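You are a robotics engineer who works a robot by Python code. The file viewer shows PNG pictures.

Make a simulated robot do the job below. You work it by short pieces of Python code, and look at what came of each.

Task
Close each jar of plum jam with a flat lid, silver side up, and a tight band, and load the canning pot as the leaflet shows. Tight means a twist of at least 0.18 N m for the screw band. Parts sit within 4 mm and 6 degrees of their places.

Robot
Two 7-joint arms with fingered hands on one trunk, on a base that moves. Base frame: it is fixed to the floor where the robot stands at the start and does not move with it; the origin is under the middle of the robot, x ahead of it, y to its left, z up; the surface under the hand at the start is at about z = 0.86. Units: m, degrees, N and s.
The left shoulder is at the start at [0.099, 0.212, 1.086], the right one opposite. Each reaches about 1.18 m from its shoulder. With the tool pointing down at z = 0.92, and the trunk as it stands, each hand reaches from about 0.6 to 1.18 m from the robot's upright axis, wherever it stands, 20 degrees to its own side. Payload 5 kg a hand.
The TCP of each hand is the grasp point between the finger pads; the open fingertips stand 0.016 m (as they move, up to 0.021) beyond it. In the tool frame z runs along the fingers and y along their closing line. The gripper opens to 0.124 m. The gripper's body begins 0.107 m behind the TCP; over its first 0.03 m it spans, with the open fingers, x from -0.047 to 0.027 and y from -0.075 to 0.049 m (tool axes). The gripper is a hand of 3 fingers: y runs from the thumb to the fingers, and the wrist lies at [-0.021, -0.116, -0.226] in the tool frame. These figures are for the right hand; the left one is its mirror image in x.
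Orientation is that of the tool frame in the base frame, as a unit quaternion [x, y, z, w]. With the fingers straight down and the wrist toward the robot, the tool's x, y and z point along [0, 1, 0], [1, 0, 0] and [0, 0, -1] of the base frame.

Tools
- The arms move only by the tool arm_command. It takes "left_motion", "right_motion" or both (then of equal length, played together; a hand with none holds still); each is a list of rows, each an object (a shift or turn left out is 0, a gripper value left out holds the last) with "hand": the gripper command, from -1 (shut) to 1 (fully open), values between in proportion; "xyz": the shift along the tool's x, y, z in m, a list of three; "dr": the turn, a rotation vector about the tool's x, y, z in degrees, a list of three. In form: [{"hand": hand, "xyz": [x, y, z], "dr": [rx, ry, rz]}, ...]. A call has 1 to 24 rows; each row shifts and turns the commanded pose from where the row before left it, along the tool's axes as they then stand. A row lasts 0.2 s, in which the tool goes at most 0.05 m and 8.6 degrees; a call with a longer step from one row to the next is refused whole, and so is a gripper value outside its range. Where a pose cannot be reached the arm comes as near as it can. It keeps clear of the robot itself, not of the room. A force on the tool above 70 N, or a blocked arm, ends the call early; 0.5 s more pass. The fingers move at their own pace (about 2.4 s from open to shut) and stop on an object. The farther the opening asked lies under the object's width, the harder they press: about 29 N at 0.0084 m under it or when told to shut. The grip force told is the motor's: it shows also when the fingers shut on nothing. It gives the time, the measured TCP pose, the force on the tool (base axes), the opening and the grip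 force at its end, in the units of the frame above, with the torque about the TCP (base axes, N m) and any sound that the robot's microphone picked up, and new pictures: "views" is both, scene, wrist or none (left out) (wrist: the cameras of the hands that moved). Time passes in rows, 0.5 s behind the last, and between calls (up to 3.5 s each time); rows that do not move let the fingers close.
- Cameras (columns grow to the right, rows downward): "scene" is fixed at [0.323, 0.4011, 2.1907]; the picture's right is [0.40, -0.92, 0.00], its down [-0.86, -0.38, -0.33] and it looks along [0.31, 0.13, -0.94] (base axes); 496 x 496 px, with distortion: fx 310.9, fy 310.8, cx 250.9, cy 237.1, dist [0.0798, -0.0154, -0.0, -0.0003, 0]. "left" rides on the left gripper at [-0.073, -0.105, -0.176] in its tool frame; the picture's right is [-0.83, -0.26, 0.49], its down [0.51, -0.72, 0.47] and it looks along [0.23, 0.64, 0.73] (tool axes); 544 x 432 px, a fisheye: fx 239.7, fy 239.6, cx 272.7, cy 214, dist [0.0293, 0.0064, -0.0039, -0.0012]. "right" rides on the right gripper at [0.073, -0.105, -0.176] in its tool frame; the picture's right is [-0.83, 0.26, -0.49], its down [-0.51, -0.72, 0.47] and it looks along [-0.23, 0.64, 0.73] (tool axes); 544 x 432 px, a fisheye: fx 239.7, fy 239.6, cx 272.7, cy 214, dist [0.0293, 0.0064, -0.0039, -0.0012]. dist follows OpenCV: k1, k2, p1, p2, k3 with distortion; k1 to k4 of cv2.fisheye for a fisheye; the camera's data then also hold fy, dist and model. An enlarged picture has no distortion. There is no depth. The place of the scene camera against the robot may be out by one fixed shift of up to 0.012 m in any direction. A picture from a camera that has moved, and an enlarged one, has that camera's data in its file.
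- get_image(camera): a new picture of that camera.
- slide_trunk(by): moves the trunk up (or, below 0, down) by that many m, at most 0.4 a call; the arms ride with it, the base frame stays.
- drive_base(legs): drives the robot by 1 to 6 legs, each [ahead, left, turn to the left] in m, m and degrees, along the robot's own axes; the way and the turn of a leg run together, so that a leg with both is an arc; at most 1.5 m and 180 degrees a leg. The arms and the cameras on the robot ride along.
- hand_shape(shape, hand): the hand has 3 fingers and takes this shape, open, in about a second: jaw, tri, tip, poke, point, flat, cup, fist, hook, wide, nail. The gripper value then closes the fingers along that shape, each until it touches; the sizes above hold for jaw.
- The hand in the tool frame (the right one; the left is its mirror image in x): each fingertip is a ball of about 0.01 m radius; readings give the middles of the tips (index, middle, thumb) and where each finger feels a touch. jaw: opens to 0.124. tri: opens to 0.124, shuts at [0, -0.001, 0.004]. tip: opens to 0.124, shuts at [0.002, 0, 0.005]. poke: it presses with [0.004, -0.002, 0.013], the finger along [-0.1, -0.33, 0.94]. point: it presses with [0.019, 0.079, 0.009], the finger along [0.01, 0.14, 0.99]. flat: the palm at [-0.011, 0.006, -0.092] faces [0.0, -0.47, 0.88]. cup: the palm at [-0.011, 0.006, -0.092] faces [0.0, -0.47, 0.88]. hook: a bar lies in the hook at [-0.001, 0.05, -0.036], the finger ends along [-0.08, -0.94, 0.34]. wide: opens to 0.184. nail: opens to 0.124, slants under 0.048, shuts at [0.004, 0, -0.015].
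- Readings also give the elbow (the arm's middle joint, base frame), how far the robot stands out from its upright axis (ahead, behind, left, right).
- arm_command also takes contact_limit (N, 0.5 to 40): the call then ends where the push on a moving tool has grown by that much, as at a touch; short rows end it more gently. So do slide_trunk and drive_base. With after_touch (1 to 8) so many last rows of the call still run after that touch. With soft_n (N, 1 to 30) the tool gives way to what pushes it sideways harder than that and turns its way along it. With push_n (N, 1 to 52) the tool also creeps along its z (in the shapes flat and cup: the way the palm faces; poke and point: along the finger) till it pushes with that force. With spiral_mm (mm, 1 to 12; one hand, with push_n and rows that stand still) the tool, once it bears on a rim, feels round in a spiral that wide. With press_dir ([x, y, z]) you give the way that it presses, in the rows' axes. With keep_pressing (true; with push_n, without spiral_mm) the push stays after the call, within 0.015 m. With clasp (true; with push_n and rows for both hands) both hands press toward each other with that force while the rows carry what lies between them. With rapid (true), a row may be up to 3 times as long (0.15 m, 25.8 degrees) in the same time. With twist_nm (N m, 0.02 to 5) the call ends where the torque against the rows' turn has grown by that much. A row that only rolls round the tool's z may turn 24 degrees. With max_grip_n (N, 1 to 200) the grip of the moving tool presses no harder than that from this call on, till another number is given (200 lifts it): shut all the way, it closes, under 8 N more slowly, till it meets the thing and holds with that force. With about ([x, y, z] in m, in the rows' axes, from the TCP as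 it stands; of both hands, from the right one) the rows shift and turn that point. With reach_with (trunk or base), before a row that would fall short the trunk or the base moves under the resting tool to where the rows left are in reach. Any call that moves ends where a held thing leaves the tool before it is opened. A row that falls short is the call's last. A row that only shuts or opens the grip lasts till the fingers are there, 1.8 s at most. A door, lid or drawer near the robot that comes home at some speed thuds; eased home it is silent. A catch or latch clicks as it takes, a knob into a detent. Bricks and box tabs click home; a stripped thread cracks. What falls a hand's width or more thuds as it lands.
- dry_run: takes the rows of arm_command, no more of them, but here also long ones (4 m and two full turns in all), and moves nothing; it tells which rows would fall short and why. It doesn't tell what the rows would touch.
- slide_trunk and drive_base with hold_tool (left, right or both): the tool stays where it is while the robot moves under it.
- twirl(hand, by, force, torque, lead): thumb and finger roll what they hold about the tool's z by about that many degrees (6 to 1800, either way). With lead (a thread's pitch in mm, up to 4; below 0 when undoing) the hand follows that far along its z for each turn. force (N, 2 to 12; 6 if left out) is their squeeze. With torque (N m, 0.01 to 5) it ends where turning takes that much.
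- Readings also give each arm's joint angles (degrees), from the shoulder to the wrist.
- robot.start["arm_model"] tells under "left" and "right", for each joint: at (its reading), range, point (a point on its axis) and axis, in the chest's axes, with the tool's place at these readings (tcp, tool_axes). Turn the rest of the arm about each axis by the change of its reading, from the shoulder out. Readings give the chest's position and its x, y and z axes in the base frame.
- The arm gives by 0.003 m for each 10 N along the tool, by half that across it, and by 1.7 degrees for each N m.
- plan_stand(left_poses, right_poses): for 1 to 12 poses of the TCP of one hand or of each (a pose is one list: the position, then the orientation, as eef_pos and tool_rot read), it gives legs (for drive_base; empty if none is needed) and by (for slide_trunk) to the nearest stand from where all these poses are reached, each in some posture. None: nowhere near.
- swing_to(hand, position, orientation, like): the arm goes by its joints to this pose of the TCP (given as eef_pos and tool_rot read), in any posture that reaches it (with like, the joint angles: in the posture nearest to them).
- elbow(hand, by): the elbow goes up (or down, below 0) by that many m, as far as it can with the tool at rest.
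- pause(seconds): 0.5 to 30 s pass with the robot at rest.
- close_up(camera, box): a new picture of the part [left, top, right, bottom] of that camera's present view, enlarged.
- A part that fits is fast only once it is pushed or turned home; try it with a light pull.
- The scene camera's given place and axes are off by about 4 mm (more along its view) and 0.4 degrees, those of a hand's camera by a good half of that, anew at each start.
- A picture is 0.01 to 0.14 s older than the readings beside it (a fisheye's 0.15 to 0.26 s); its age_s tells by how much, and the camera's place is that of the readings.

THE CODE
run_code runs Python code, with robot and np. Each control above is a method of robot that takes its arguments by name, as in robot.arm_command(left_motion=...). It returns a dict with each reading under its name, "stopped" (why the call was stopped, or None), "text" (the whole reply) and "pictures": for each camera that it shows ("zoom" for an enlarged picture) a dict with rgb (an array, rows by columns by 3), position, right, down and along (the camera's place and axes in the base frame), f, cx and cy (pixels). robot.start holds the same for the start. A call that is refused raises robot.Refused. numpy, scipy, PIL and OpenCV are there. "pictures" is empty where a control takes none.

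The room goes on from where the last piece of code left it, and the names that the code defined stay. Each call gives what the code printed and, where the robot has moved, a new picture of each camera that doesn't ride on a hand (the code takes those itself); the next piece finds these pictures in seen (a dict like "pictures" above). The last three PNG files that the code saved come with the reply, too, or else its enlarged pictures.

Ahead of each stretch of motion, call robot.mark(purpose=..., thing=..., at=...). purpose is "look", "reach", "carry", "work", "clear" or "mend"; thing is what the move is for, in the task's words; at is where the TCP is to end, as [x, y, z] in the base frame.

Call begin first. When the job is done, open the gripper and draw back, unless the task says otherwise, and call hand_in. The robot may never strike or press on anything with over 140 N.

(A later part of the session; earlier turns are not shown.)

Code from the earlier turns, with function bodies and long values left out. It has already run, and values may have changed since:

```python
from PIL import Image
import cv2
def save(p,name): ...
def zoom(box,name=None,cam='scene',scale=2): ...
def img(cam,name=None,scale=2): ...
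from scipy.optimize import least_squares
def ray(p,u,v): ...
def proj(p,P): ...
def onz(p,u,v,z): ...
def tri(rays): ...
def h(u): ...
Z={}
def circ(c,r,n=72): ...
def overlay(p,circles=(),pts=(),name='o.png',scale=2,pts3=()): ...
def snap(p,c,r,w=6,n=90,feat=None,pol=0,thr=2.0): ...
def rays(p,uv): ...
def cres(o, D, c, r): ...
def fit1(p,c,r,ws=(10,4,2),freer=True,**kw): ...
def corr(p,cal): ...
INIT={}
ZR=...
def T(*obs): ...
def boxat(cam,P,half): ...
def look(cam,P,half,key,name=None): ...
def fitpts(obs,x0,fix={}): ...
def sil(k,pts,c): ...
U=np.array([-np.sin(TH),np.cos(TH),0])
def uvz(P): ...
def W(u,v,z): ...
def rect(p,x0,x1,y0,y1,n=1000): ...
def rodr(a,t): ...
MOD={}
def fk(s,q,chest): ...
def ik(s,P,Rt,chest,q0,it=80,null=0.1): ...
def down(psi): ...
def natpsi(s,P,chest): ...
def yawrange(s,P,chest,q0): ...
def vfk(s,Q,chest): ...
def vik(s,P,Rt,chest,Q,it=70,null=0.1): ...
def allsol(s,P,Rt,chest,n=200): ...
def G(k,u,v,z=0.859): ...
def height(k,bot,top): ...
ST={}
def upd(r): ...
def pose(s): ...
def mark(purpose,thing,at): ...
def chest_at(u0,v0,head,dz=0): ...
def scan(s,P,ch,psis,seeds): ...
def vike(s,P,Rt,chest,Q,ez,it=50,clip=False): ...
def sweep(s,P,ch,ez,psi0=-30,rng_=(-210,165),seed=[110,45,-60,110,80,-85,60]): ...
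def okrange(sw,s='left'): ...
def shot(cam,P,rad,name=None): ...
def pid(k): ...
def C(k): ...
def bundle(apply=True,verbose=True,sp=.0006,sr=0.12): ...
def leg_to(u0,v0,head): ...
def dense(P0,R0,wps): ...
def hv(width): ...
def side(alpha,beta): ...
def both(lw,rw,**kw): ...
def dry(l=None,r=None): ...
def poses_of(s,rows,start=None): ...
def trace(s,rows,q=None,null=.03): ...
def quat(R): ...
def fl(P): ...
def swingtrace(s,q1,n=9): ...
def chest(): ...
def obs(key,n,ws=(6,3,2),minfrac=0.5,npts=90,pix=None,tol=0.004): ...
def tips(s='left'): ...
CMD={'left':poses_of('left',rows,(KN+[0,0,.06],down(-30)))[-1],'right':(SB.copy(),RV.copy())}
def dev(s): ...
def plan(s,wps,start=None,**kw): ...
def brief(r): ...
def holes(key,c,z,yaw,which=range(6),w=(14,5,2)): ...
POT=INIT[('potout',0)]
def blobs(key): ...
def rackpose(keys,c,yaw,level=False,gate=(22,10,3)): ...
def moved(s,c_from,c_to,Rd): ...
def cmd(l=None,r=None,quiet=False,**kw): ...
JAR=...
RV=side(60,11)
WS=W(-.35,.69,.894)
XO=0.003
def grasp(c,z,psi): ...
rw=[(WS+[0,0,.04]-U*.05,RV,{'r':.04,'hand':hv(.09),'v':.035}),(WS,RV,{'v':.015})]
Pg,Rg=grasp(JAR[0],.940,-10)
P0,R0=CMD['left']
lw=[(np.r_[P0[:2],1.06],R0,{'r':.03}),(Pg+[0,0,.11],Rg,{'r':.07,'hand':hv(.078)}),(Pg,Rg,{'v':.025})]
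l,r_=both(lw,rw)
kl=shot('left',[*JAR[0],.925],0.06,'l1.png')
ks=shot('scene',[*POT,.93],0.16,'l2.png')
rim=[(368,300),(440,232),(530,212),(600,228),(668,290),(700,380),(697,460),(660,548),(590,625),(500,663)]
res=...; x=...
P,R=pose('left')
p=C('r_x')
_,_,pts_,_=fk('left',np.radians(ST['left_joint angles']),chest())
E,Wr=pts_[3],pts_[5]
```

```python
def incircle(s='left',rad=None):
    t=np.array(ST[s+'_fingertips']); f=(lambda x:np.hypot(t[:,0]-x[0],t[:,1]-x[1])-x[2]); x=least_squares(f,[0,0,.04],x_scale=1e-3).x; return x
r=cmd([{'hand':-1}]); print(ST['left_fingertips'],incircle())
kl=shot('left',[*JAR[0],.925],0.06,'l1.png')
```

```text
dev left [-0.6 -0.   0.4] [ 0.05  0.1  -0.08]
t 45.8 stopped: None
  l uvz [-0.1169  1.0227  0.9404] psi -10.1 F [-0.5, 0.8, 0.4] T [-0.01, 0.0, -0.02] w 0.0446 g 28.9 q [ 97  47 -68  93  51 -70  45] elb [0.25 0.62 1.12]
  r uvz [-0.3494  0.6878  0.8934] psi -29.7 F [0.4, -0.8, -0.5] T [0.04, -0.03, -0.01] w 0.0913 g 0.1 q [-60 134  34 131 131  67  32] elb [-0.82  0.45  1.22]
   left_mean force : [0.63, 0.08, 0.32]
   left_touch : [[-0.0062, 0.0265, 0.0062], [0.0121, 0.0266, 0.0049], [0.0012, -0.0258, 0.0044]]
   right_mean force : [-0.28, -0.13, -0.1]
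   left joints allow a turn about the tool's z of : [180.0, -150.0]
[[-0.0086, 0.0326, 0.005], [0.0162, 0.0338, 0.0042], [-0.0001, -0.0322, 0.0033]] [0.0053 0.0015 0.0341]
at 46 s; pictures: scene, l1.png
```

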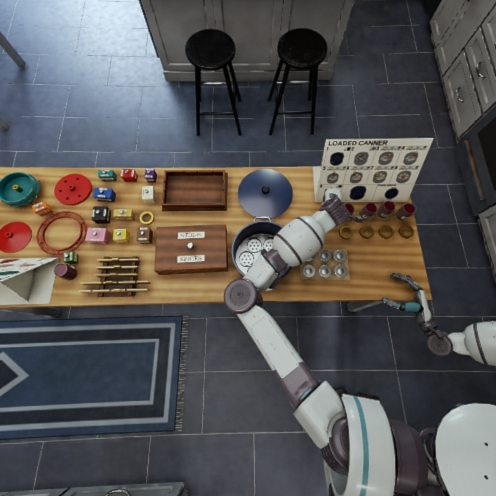

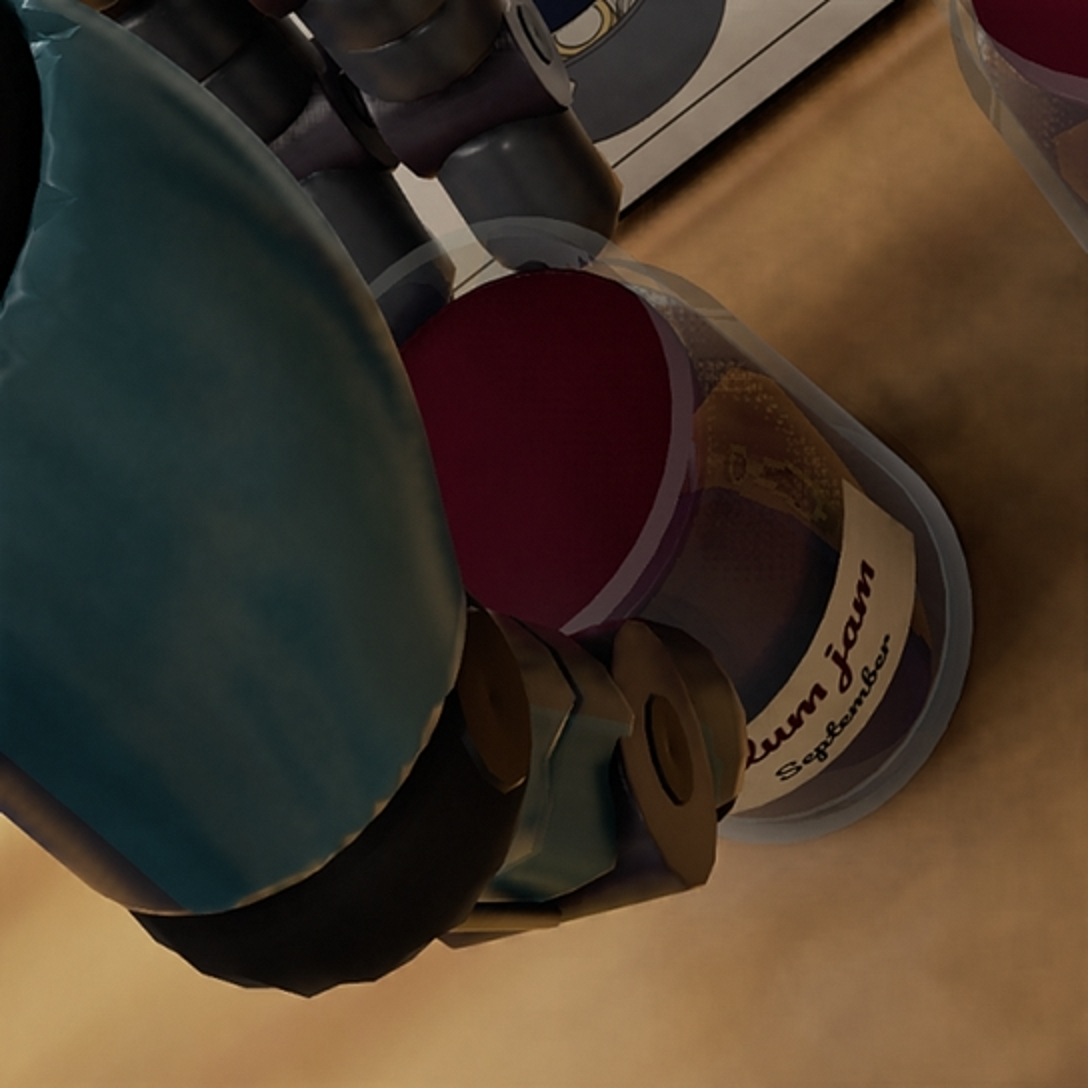

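```python
INH=np.array([.003,.001,0])
def at(c,z,psi,inh=None):
    R=down(psi); return np.array([c[0],c[1],z])-R@(INH if inh is None else inh),R
Pr,Rr=pose('right'); fz=Rr[:,2].copy(); fz[2]=0; fz/=np.linalg.norm(fz); SPOT=(Pr+fz*0.001)[:2]; print(uvz(SPOT))
P0,R0=CMD['left']; Pp,Rp=at(SPOT,P0[2]-.0003,-35)
rows=plan('left',[(P0+[0,0,.10],R0,{'r':.06,'v':.035}),(Pp+[0,0,.11],Rp,{'r':.055,'v':.045}),(Pp+[0,0,.012],Rp,{'v':.025}),(Pp,Rp,{'v':.006})],acc=.35); dry(rows)
print([(uvz(p).round(3)) for p,_ in poses_of('left',rows,CMD['left'])])
```

```text
[-0.3485  0.6883]
19 rows; ['every row is in reach']
[array([-0.116,  1.023,  0.954]), array([-0.116,  1.023,  0.982]), array([-0.12 ,  1.017,  1.015]), array([-0.136,  0.994,  1.037]), array([-0.16 ,  0.959,  1.042]), array([-0.185,  0.924,  1.043]), array([-0.21 ,  0.888,  1.044]), array([-0.234,  0.853,  1.045]), array([-0.259,  0.817,  1.046]), array([-0.283,  0.782,  1.047]), array([-0.308,  0.747,  1.048]), array([-0.332,  0.713,  1.046]), array([-0.345,  0.693,  1.032]), array([-0.35 ,  0.686,  1.01 ]), array([-0.35 ,  0.686,  0.986]), array([-0.35 ,  0.686,  0.963]), array([-0.35 ,  0.686,  0.951]), array([-0.35 ,  0.686,  0.945]), array([-0.35 ,  0.686,  0.94 ])]
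at 46 s; pictures: scene
```

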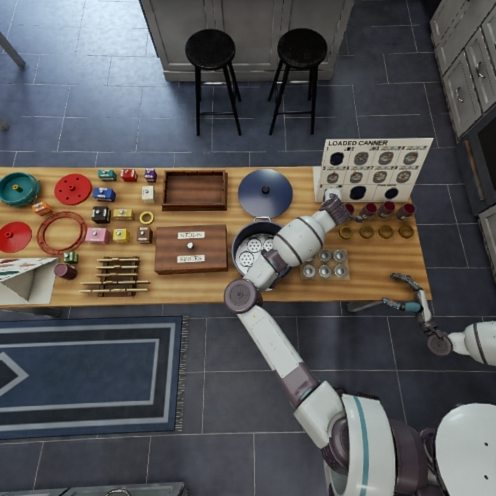

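```python
mark('carry','jar of plum jam',Pp)
r=cmd(rows)
kl=shot('left',[*SPOT,.91],0.08,'l1.png'); kr=shot('right',[*SPOT,.95],0.10,'l2.png'); print(kl,kr)
```

```text
dev left [-1.8 -1.5  2.2] [-0.03 -0.11 -0.17]
t 50.0 stopped: None
  l uvz [-0.3522  0.6842  0.9419] psi -35.2 F [0.4, -0.5, 1.0] T [0.02, -0.04, -0.01] w 0.0422 g 28.9 q [ 96  35 -76 130  43 -86  64] elb [0.17 0.65 1.09]
  r uvz [-0.3492  0.6875  0.8932] psi -29.7 F [0.9, -0.5, 0.3] T [-0.05, 0.02, 0.01] w 0.0913 g 0.0 q [-60 134  34 131 131  67  32] elb [-0.81  0.45  1.21]
   left_touch : [[-0.006, 0.0267, 0.0066], [0.0132, 0.0273, 0.0054], [-0.0004, -0.0247, 0.0037]]
   left joints allow a turn about the tool's z of : [240.0, -100.0]
l_30 r_31
at 50 s; pictures: scene, l1.png, l2.png
```

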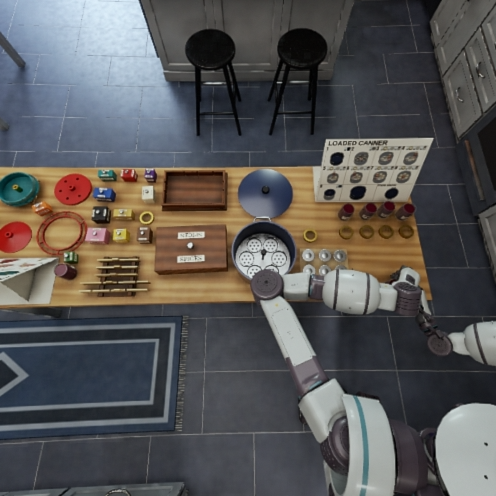

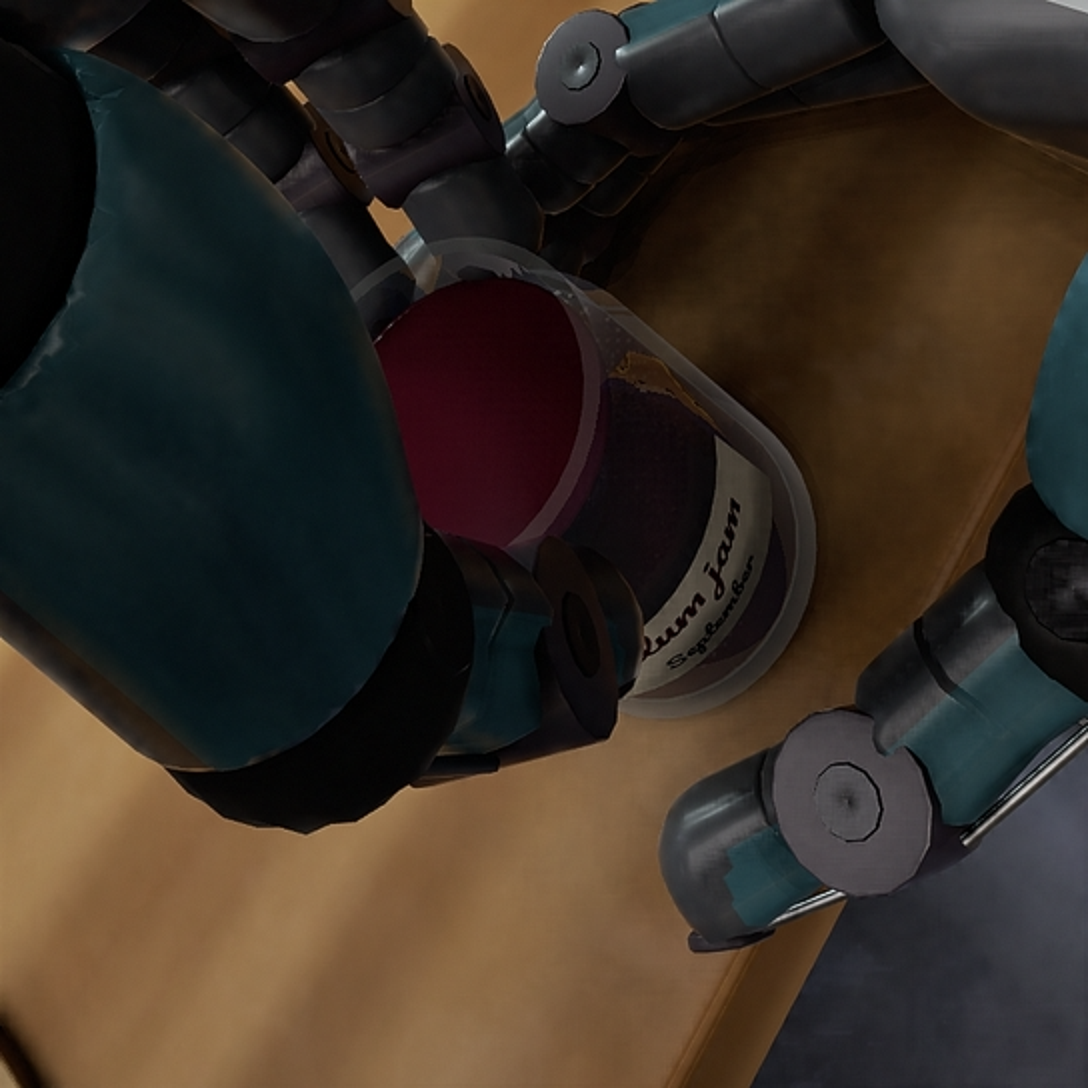

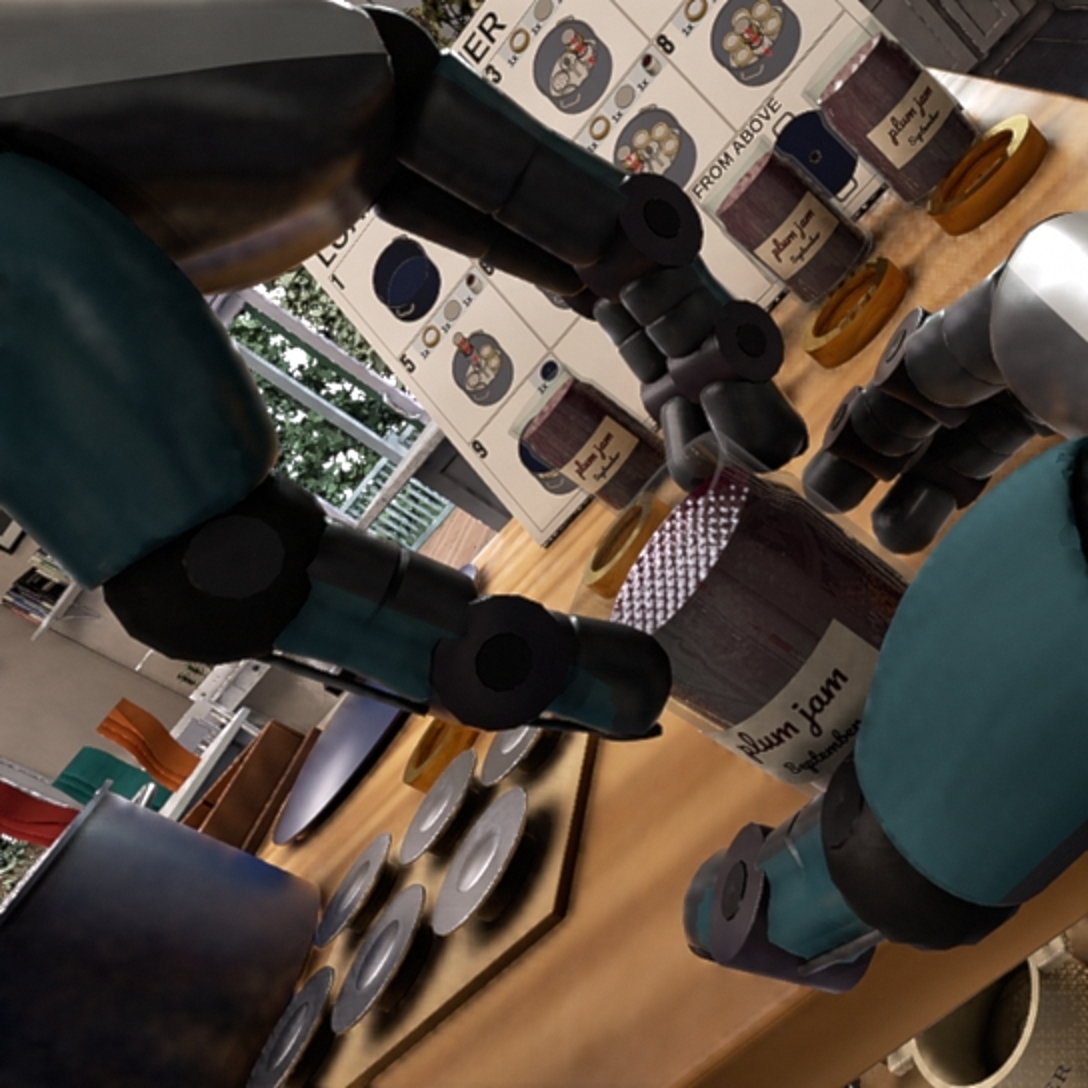

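```python
def profile(key,x0,name,y0=-.09,y1=.09,z0=-.12,z1=.03,sc=6000,s='left',pz=None):
    P,R=pz or pose(s); Y,Zz=np.meshgrid(np.arange(y0,y1,1/sc),np.arange(z0,z1,1/sc)); pts=P+np.c_[np.full(Y.size,x0),Y.ravel(),Zz.ravel()]@R.T
    q=proj(C(key),pts).reshape(*Y.shape,2).astype(np.float32); im=cv2.remap(Z[key]['rgb'],q[...,0],q[...,1],cv2.INTER_CUBIC)
    im=(255*(im/255.)**0.55).astype(np.uint8)
    for y in np.arange(y0,y1,.01):
        X=int(round((y-y0)*sc)); cv2.line(im,(X,0),(X,im.shape[0]),(255,255,0) if abs(y)>1e-6 else (255,0,0),1); cv2.putText(im,f'{y*1000:.0f}',(X+2,14),0,.45,(255,255,0),1)
    for z in np.arange(z0,z1,.01):
        X=int(round((z-z0)*sc)); cv2.line(im,(0,X),(im.shape[1],X),(255,255,0) if abs(z)>1e-6 else (255,0,0),1); cv2.putText(im,f'{z*1000:.0f}',(2,X-2),0,.45,(255,255,0),1)
    for t in ST[s+'_fingertips']: cv2.circle(im,(int((t[1]-y0)*sc),int((t[2]-z0)*sc)),4,(0,255,255),-1)
    Image.fromarray(im).save(name)
profile('r_31',0.0,'l1.png'); profile('r_31',-0.009,'l2.png'); print(ST['left_fingertips'])
P,R=pose('left'); print('cam in tool',R.T@(C('r_31')['position']-P))
```

```text
[[-0.0085, 0.0315, 0.0057], [0.0162, 0.0331, 0.0046], [-0.0012, -0.0321, 0.0033]]
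cam in tool [-0.1625 -0.0885 -0.0561]
at 50 s; pictures: l1.png, l2.png
```

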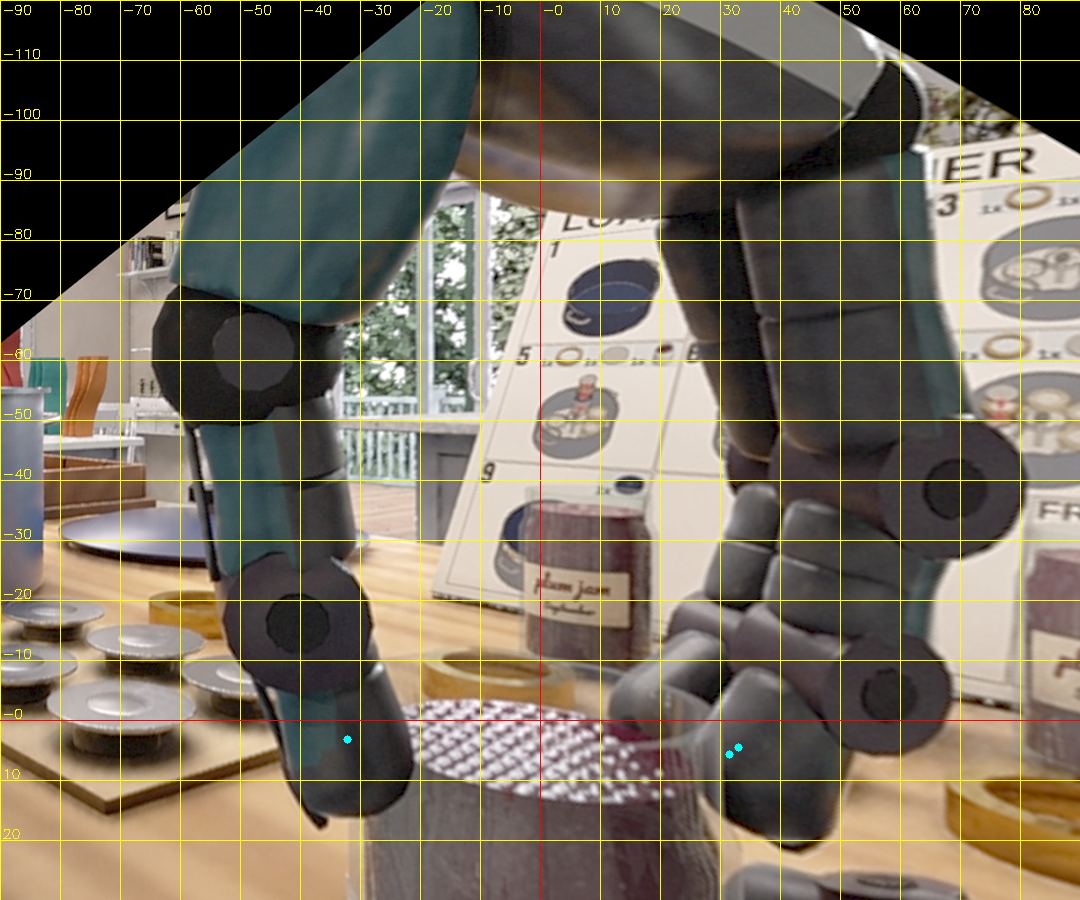

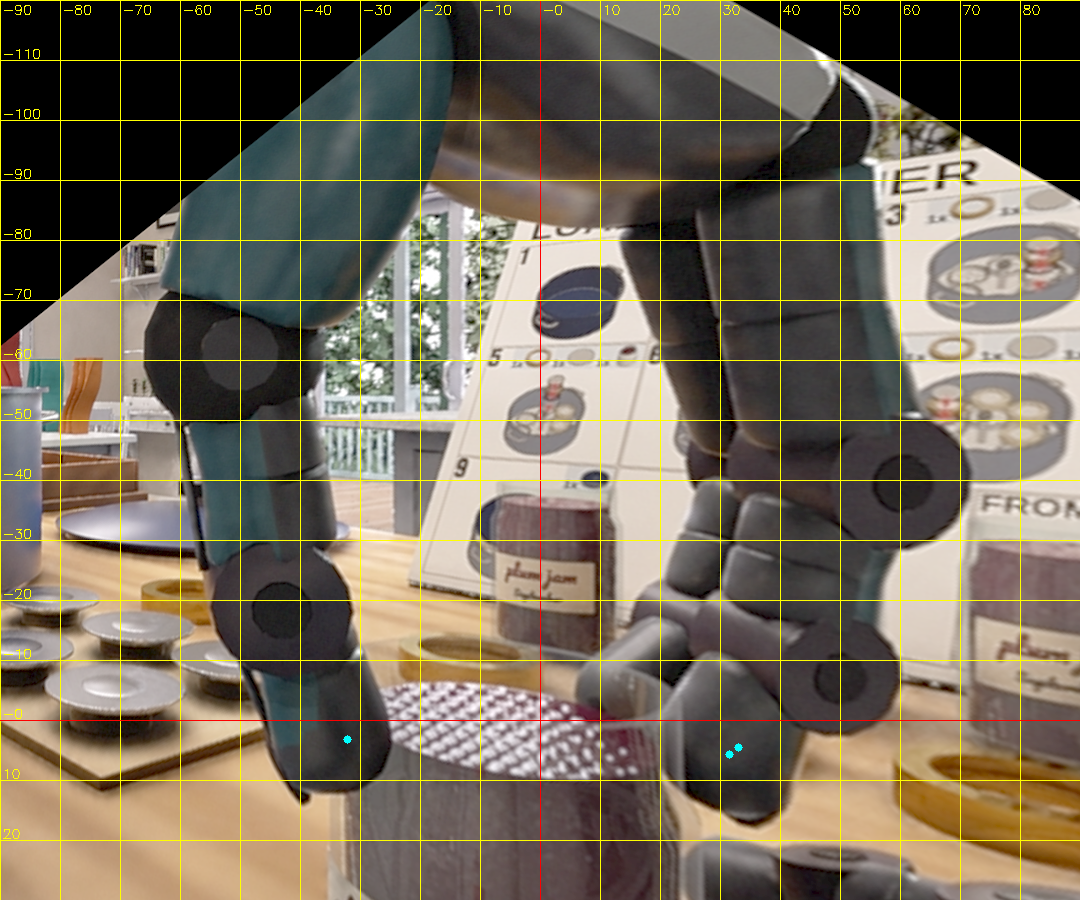

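```python
def clear(s,rows,q=None,start=None,verbose=False):
    q=np.radians(ST[s+'_joint angles'])[None] if q is None else np.radians(q)[None]; m=9; lo,hi=np.degrees(MOD[s]['rng']).T; mg=999; em=0
    for i,(P,R) in enumerate(poses_of(s,rows,start or CMD[s])):
        q,e,p=vik(s,P,R[None],chest(),q,it=22,null=.03); p=p[0]; em=max(em,e[0])
        for a,b,rad in [(p[3],p[5],lambda t:.062+.02*np.sin(np.pi*min(1,max(0,(t-.25)/.65)))),(p[1],p[3],lambda t:.07)]:
            for t in np.linspace(0,1,15):
                x=a+(b-a)*t; dr=max(0,np.linalg.norm(x[:2]-POT)-.135); d=np.hypot(dr,max(0,x[2]-.995))-rad(t); m=min(m,d)
        qd=np.degrees(q[0]); mg=min(mg,(qd-lo).min(),(hi-qd).min())
        if verbose: print(i+1,qd.round().astype(int),uvz(p[3]).round(2))
    print(f'{len(rows)} rows: pot clearance {m:.3f}, joint margin {mg:.0f}, err {em:.3f}, end q',qd.round().astype(int),'elb',uvz(p[3]).round(2)); return qd
mark('work','jar of plum jam',CMD['right'][0])
r=cmd([{'hand':hv(.076)}],[{'hand':-1}]); print(ST['right_fingertips'])
mark('reach','flat lid',[*INIT[('lid',2)],.881])
r=upd(robot.elbow(hand='left',by=0.16)); brief(r); print(dev('left'),dev('right'))
kl=shot('left',[*SPOT,.925],0.06,'l1.png'); kr=shot('right',[*SPOT,.92],0.07,'l2.png'); print(kl,kr)
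```

```text
dev left [-1.7 -0.8 -0.6] [-0.    0.   -0.01]
 dev right [ 1.  -1.9 -0.5] [-0.19 -0.26  0.31]
t 52.5 stopped: None
  l uvz [-0.3521  0.6849  0.9391] psi -35.0 F [0.8, 0.8, 0.0] T [0.03, -0.01, 0.03] w 0.0756 g 0.0 q [ 96  35 -76 130  43 -86  64] elb [0.16 0.65 1.08]
  r uvz [-0.349   0.6881  0.8935] psi -29.7 F [1.0, 1.0, -0.4] T [-0.03, -0.02, 0.0] w 0.0514 g 29.2 q [-60 134  34 131 131  67  32] elb [-0.81  0.45  1.21]
   left_mean force : [0.13, -0.54, 0.91]
   right_mean force : [0.17, 0.16, 0.05]
   right_touch : [[0.0084, 0.0286, 0.004], [-0.0159, 0.0297, 0.0032], [0.0012, -0.0281, 0.0012]]
   left joints allow a turn about the tool's z of : [240.0, -100.0]
   right joints allow a turn about the tool's z of : [160.0, -360.0]
[[0.0073, 0.0348, 0.0044], [-0.0146, 0.0377, 0.0041], [0.0005, -0.0367, 0.0025]]
t 54.2 stopped: None
  l uvz [-0.3522  0.6847  0.9386] psi -35.0 F [0.5, 0.4, -0.1] T [-0.02, 0.04, -0.04] w 0.0756 g 0.0 q [ 119   36 -102  130   48  -70   79] elb [0.16 0.68 1.24]
  r uvz [-0.3503  0.6877  0.8931] psi -29.6 F [1.5, -0.7, -0.2] T [0.01, 0.0, 0.0] w 0.0496 g 28.3 q [-60 134  34 131 130  67  32] elb [-0.81  0.45  1.21]
   right_touch : [[0.0085, 0.0287, 0.0036], [-0.0159, 0.03, 0.0031], [0.0, -0.028, 0.002]]
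(array([-1.8, -1. , -1.1]), array([-0.  ,  0.  , -0.01])) (array([-0.3, -2.3, -0.9]), array([-0.16, -0.18,  0.37]))
l_32 r_33
at 54 s; pictures: scene, l1.png, l2.png
```

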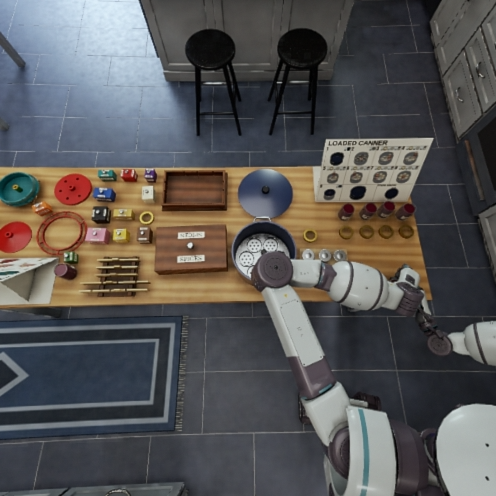

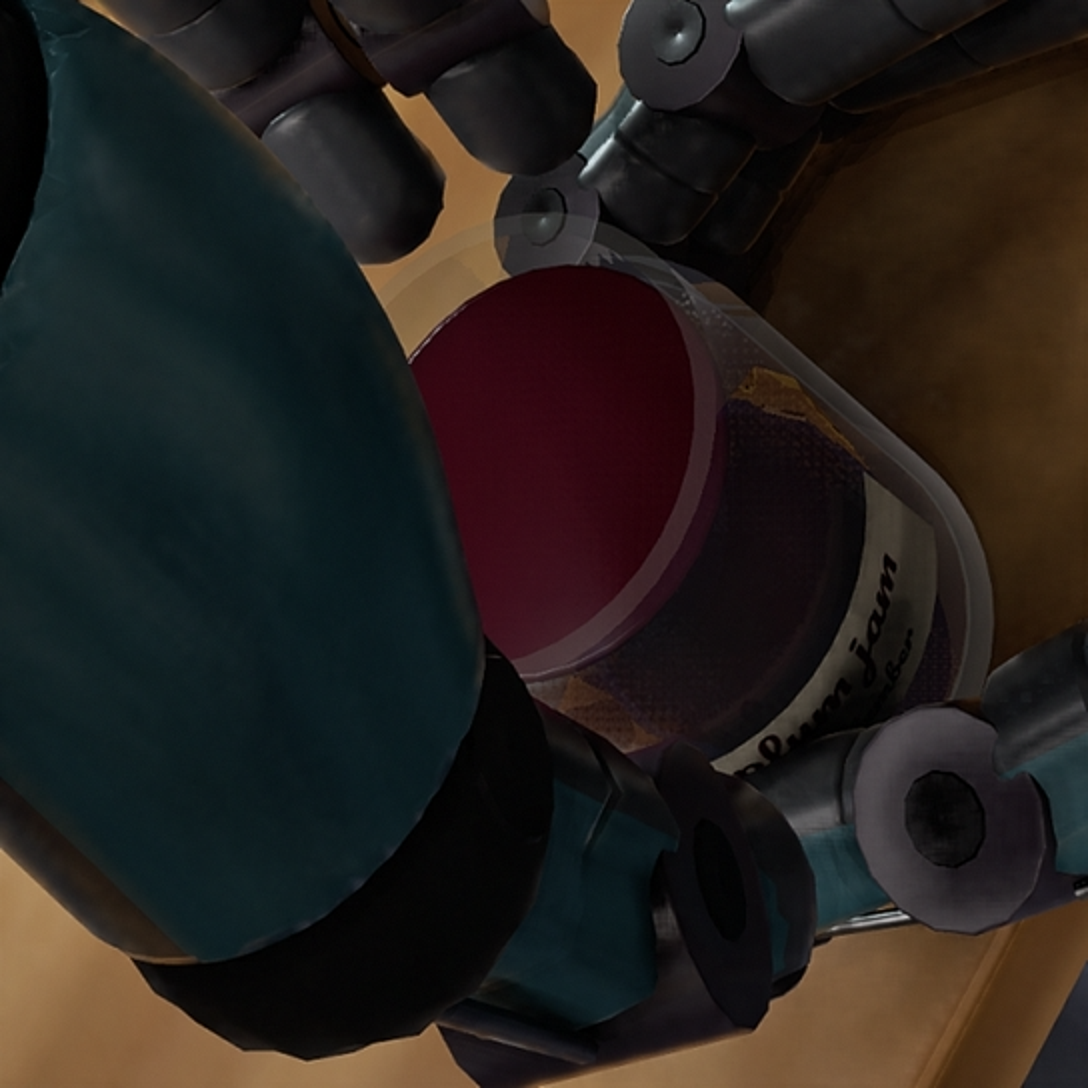

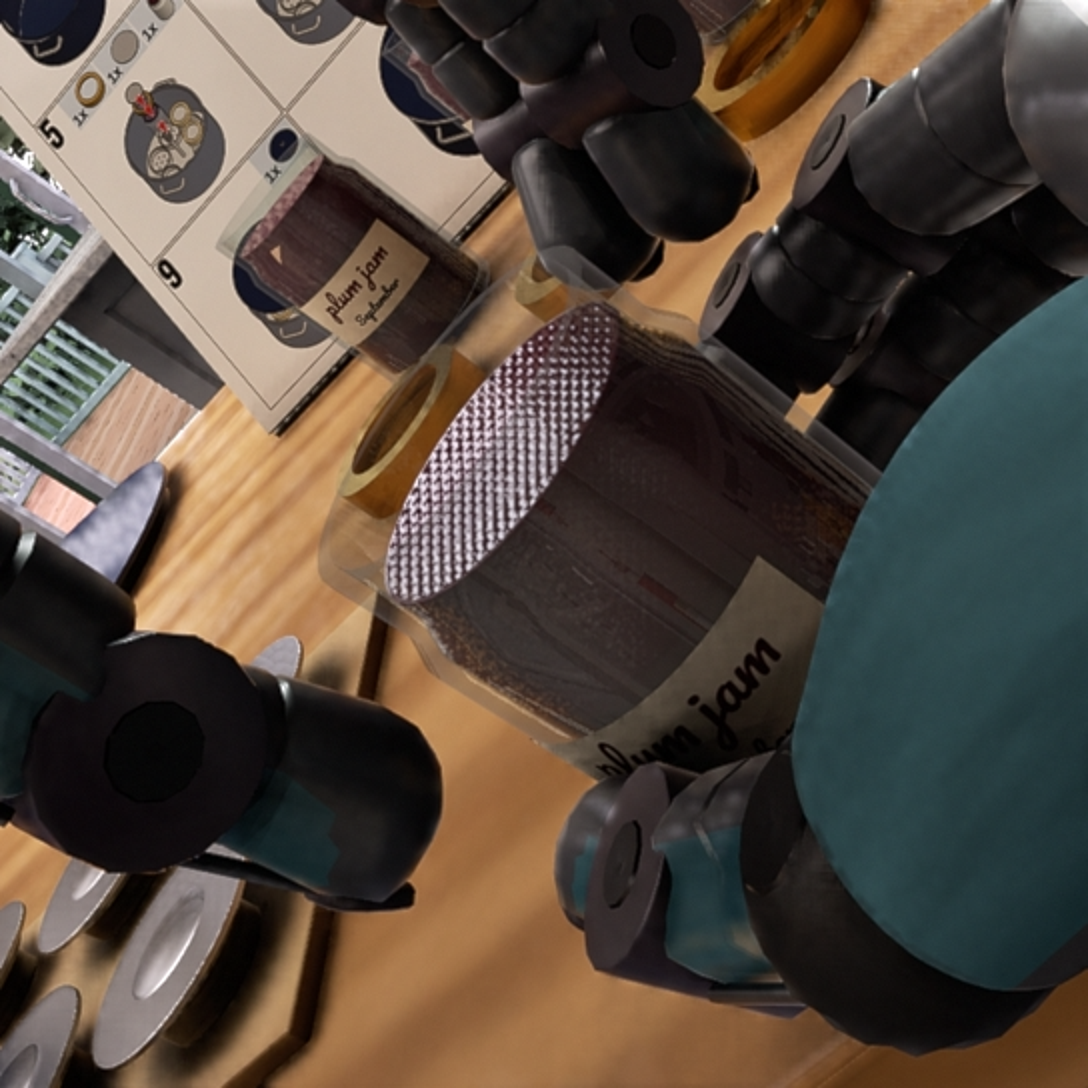

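```python
jl=[(412,360),(480,293),(570,265),(640,277),(722,430),(700,530),(650,605)]
jr=[(385,570),(410,480),(470,390),(540,328),(595,302),(619,330),(590,420),(520,525),(450,590),(410,603)]
print('L',fitpts([('l_32',jl)],[*SPOT,.933,.024],{2:.9328}))
print('R',fitpts([('r_33',jr)],[*SPOT,.933,.024],{3:.024}))
print('both',fitpts([('l_32',jl),('r_33',jr)],[*SPOT,.933,.024]))
rl=[(380,300),(450,237),(540,212),(610,226),(685,290),(714,380),(712,460),(675,548),(605,630),(520,674)]
rr=[(318,555),(332,490),(410,370),(480,293),(555,246),(578,252)]
print('rim L',fitpts([('l_32',rl)],[*SPOT,.9425,.0265],{2:.9425}))
print('rim both',fitpts([('l_32',rl),('r_33',rr)],[*SPOT,.9425,.0265]))
print(SPOT, sil('r_33',[(322,583),(405,632),(440,675),(540,745),(580,252),(625,285),(690,322),(790,398)],SPOT))
```

```text
L (array([ 0.7712, -0.0382,  0.9328,  0.0235]), array([-0.4,  0.3, -0.4,  0.7, -0.7, -0.2,  0.6]))
R (array([ 0.7689, -0.0364,  0.9345,  0.024 ]), array([-1. ,  2.1,  2.3, -0.6, -0.9,  0.2,  0.3,  1. ,  1. , -1.1]))
both (array([ 0.7695, -0.0374,  0.9347,  0.0239]), array([-2.4,  0.4,  1.9,  4. ,  0.2, -1.9, -3.5,  1. ,  2.5,  2.1, -1.6, -4. , -1.9, -0.1,  1.5,  2.6,  2. ]))
rim L (array([ 0.7702, -0.0383,  0.9425,  0.0265]), array([-1.4,  1.4,  0.9, -0.5, -0.7, -0.6,  1.1,  0. ,  0.2, -0.2]))
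rim both (array([ 0.7687, -0.0388,  0.9444,  0.0261]), array([-0.6,  2.5,  2. ,  0.6,  0.1, -0.3,  1.1, -0.3, -0.4, -0.9,  1.3,  1.9, -0.7, -1.7, -4.1, -1.5]))
[ 0.7707 -0.0344] [[ 0.0271  0.9431]
 [ 0.0268  0.9301]
 [ 0.029   0.9229]
 [ 0.0299  0.9051]
 [-0.0273  0.9416]
 [-0.0276  0.9337]
 [-0.0292  0.9231]
 [-0.0297  0.9038]]
at 54 s; pictures: none, as the robot has not moved
```

```python
LZ=0.8812
def goto_lid(i,psi,opening=.064,zup=.985):
    P0,R0=CMD['left']; Pg,Rg=at(INIT[('lid',i)],LZ,psi)
    rows=plan('left',[(np.r_[P0[:2],zup],R0,{'r':.025}),(np.r_[Pg[:2],zup-.015],Rg,{'r':.06,'hand':hv(opening)}),(Pg+[0,0,.012],Rg,{'v':.03}),(Pg,Rg,{'v':.008})])
    return rows,Pg
rows,Pg=goto_lid(2,-45); clear('left',rows); print([(uvz(p).round(3)) for p,_ in poses_of('left',rows,CMD['left'])])
mark('reach','flat lid',Pg); r=cmd(rows); print(ST['left_fingertips'])
c0=[*INIT[('lid',2)],ZR['lid'][0]]
kl=shot('left',c0,0.06); kr=shot('right',c0,0.06); print(kl,kr)
for k in (kl,kr): overlay(C(k),[(c0,.0272)],pts3=list(tips()),name=k[0]+'.png')
```

```text
11 rows: pot clearance 0.062, joint margin 14, err 0.000, end q [109  58 -96 117  61 -48  33] elb [0.32 0.57 1.19]
[array([-0.35 ,  0.686,  0.955]), array([-0.337,  0.696,  0.983]), array([-0.3  ,  0.724,  0.981]), array([-0.263,  0.753,  0.978]), array([-0.226,  0.781,  0.975]), array([-0.191,  0.808,  0.968]), array([-0.172,  0.823,  0.95 ]), array([-0.168,  0.825,  0.922]), array([-0.168,  0.825,  0.898]), array([-0.168,  0.825,  0.888]), array([-0.168,  0.825,  0.881])]
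 dev left [-2.5 -0.9  0.7] [-0.15 -0.2   0.18]
t 56.6 stopped: None
  l uvz [-0.1707  0.8244  0.8819] psi -44.8 F [-1.1, -0.2, 4.0] T [0.0, 0.02, -0.01] w 0.0631 g 0.0 q [ 117   57 -106  117   60  -43   37] elb [0.32 0.58 1.22]
  r uvz [-0.3497  0.6876  0.8932] psi -29.8 F [1.0, 0.6, 0.6] T [-0.05, 0.01, -0.03] w 0.0494 g 29.4 q [-60 134  34 130 130  67  32] elb [-0.81  0.45  1.21]
   left_touch : [None, [0.0113, 0.0405, 0.016], [-0.0046, -0.0479, 0.0154]]
   right_touch : [[0.008, 0.0293, 0.0043], [-0.0161, 0.0313, 0.0029], [-0.0003, -0.027, 0.0026]]
   left joints allow a turn about the tool's z of : [200.0, -140.0]
[[-0.0094, 0.0408, 0.0055], [0.0153, 0.0418, 0.005], [0.0, -0.0432, 0.003]]
l_34 r_35
at 57 s; pictures: scene, l.png, r.png
```

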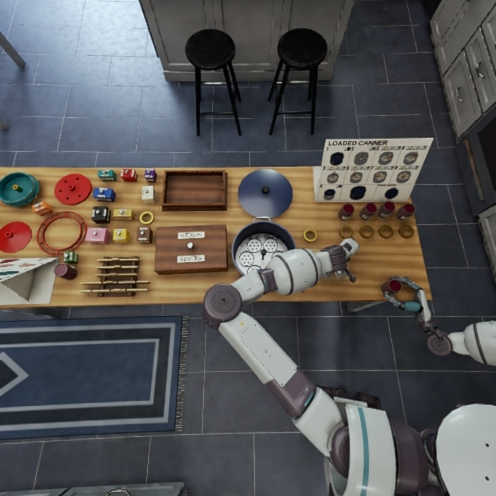

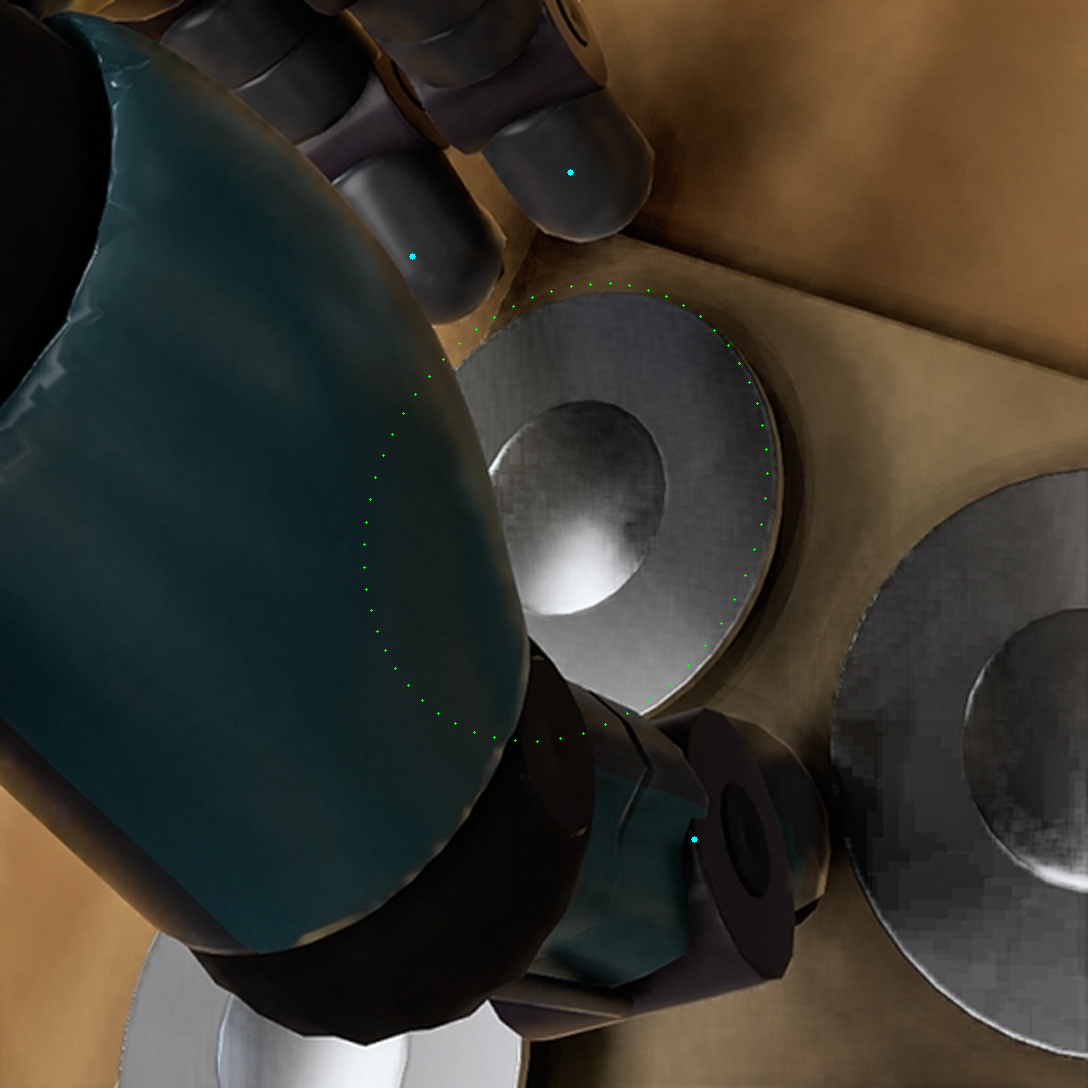

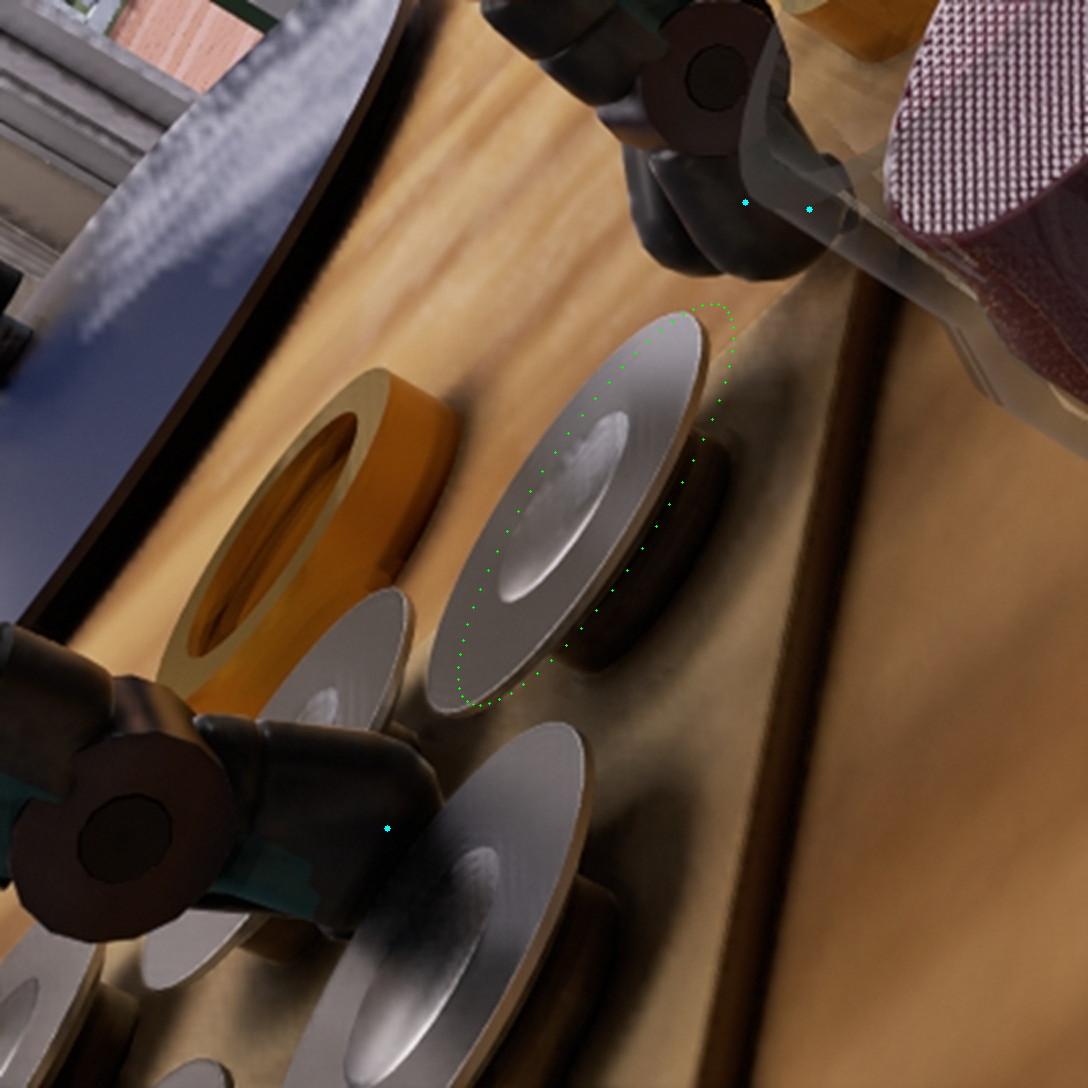

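```python
profile('r_35',0.003,'l1.png',y0=-.07,y1=.07,z0=-.05,z1=.03,sc=8000)
P,R=pose('left'); print('cam in tool',R.T@(C('r_35')['position']-P))
lp=[(455,370),(530,312),(615,292),(700,315),(760,385),(779,480),(765,570),(715,655),(642,712)]
x,res=fitpts([('l_34',lp)],[*INIT[('lid',2)],.877,.027],{3:.027}); print(x,res,R.T@(x[:3]-P))
rp=[(427,680),(470,570),(560,415),(640,335),(685,312),(702,345),(672,445),(600,568),(510,675),(450,711)]
x,res=fitpts([('r_35',rp)],[*INIT[('lid',2)],.877,.027],{3:.027}); print(x,res,R.T@(x[:3]-P))
x,res=fitpts([('r_35',rp),('l_34',lp)],[*INIT[('lid',2)],.877,.027]); print(x,res,R.T@(x[:3]-P))
```

```text
cam in tool [-0.4008 -0.0323 -0.116 ]
[0.8235 0.1882 0.8731 0.027 ] [ 0.3  0.3 -0.4 -0.1 -0.3 -0.4  1.1  0.6 -1. ] [0.0049 0.0002 0.0088]
[0.8228 0.1934 0.8778 0.027 ] [ 1.2 -2.4  0.3 -0.7  0.7 -0.2 -0.2 -0.7 -0.4  0.2] [ 0.0095 -0.0023  0.004 ]
[0.8193 0.1871 0.8798 0.0263] [ 1.1 -1.9  1.2  0.9  3.6  1.2 -0.  -1.  -1.2 -1.  -1.5 -1.3 -1.6 -0.6 -0.2  0.1  1.6  1.1 -0.9] [ 0.0024 -0.0034  0.0021]
at 57 s; pictures: l1.png
```

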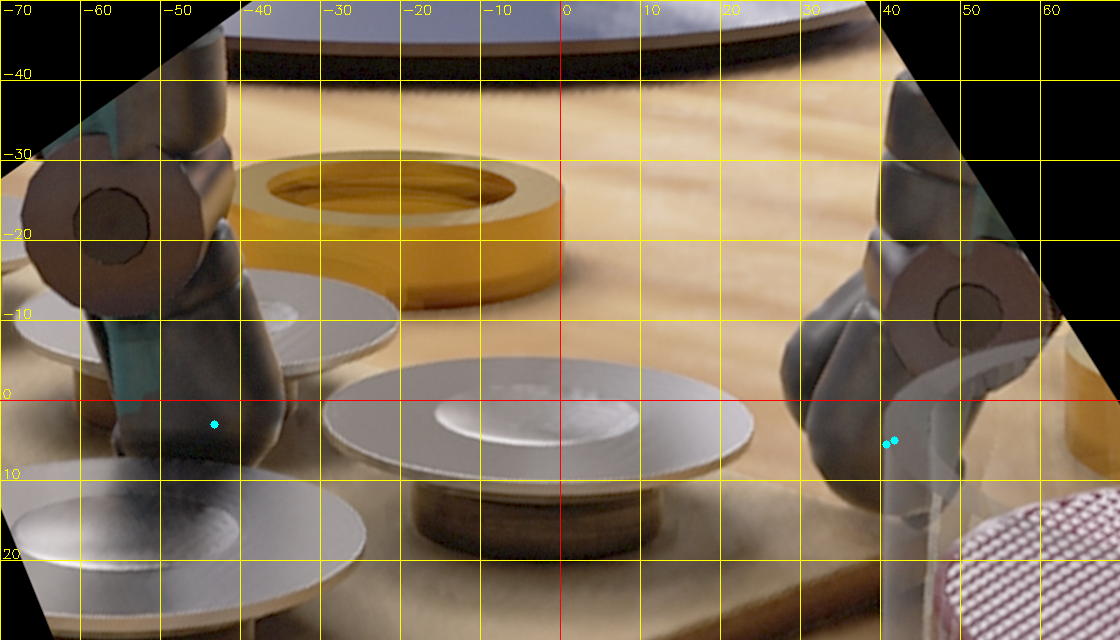

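```python
x,res=fitpts([('l_34',lp)],[*INIT[('lid',2)],.877,.027],{2:.8783}); print(x,res,R.T@(x[:3]-P))
P0,R0=CMD['left']; P1=P0+R0@np.array([0.0,-.003,-.0015])
r=cmd(plan('left',[(P1,R0)])+[{'hand':-1}],max_grip_n=8); print(ST['left_fingertips'],incircle())
c0=[*INIT[('lid',2)],.878]
kl=shot('left',c0,0.06,'l1.png'); kr=shot('right',c0,0.06); print(kl,kr); profile(kr,0.003,'l2.png',y0=-.07,y1=.07,z0=-.05,z1=.03,sc=8000)
```

```text
[0.82   0.1872 0.8783 0.0262] [ 0.3  0.3 -0.4 -0.1 -0.3 -0.4  1.1  0.6 -1. ] [ 0.0027 -0.0028  0.0036]
 dev left [-1.8 -0.1 -0.5] [-0.02 -0.11  0.18]
t 57.7 stopped: None
  l uvz [-0.1679  0.8231  0.8822] psi -44.8 F [0.4, -0.4, 0.7] T [0.06, 0.06, -0.03] w 0.0483 g 0.8 q [ 117   58 -106  117   60  -44   37] elb [0.32 0.58 1.22]
  r uvz [-0.3498  0.6875  0.8932] psi -29.8 F [0.3, 0.2, -0.6] T [-0.01, 0.02, -0.02] w 0.0494 g 29.2 q [-60 134  34 131 130  67  32] elb [-0.81  0.45  1.22]
   left_touch : [[-0.0034, 0.0236, 0.0041], [0.0135, 0.0237, 0.0039], [-0.001, -0.033, 0.0078]]
   right_touch : [[0.0071, 0.0289, 0.0045], [-0.0165, 0.0295, 0.0028], [0.0002, -0.028, 0.0028]]
   left joints allow a turn about the tool's z of : [200.0, -140.0]
[[-0.0092, 0.0311, 0.0059], [0.0149, 0.0328, 0.0048], [-0.0002, -0.0366, 0.0031]] [ 0.0052 -0.0014  0.0356]
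l_36 r_37
at 58 s; pictures: scene, l1.png, l2.png
```

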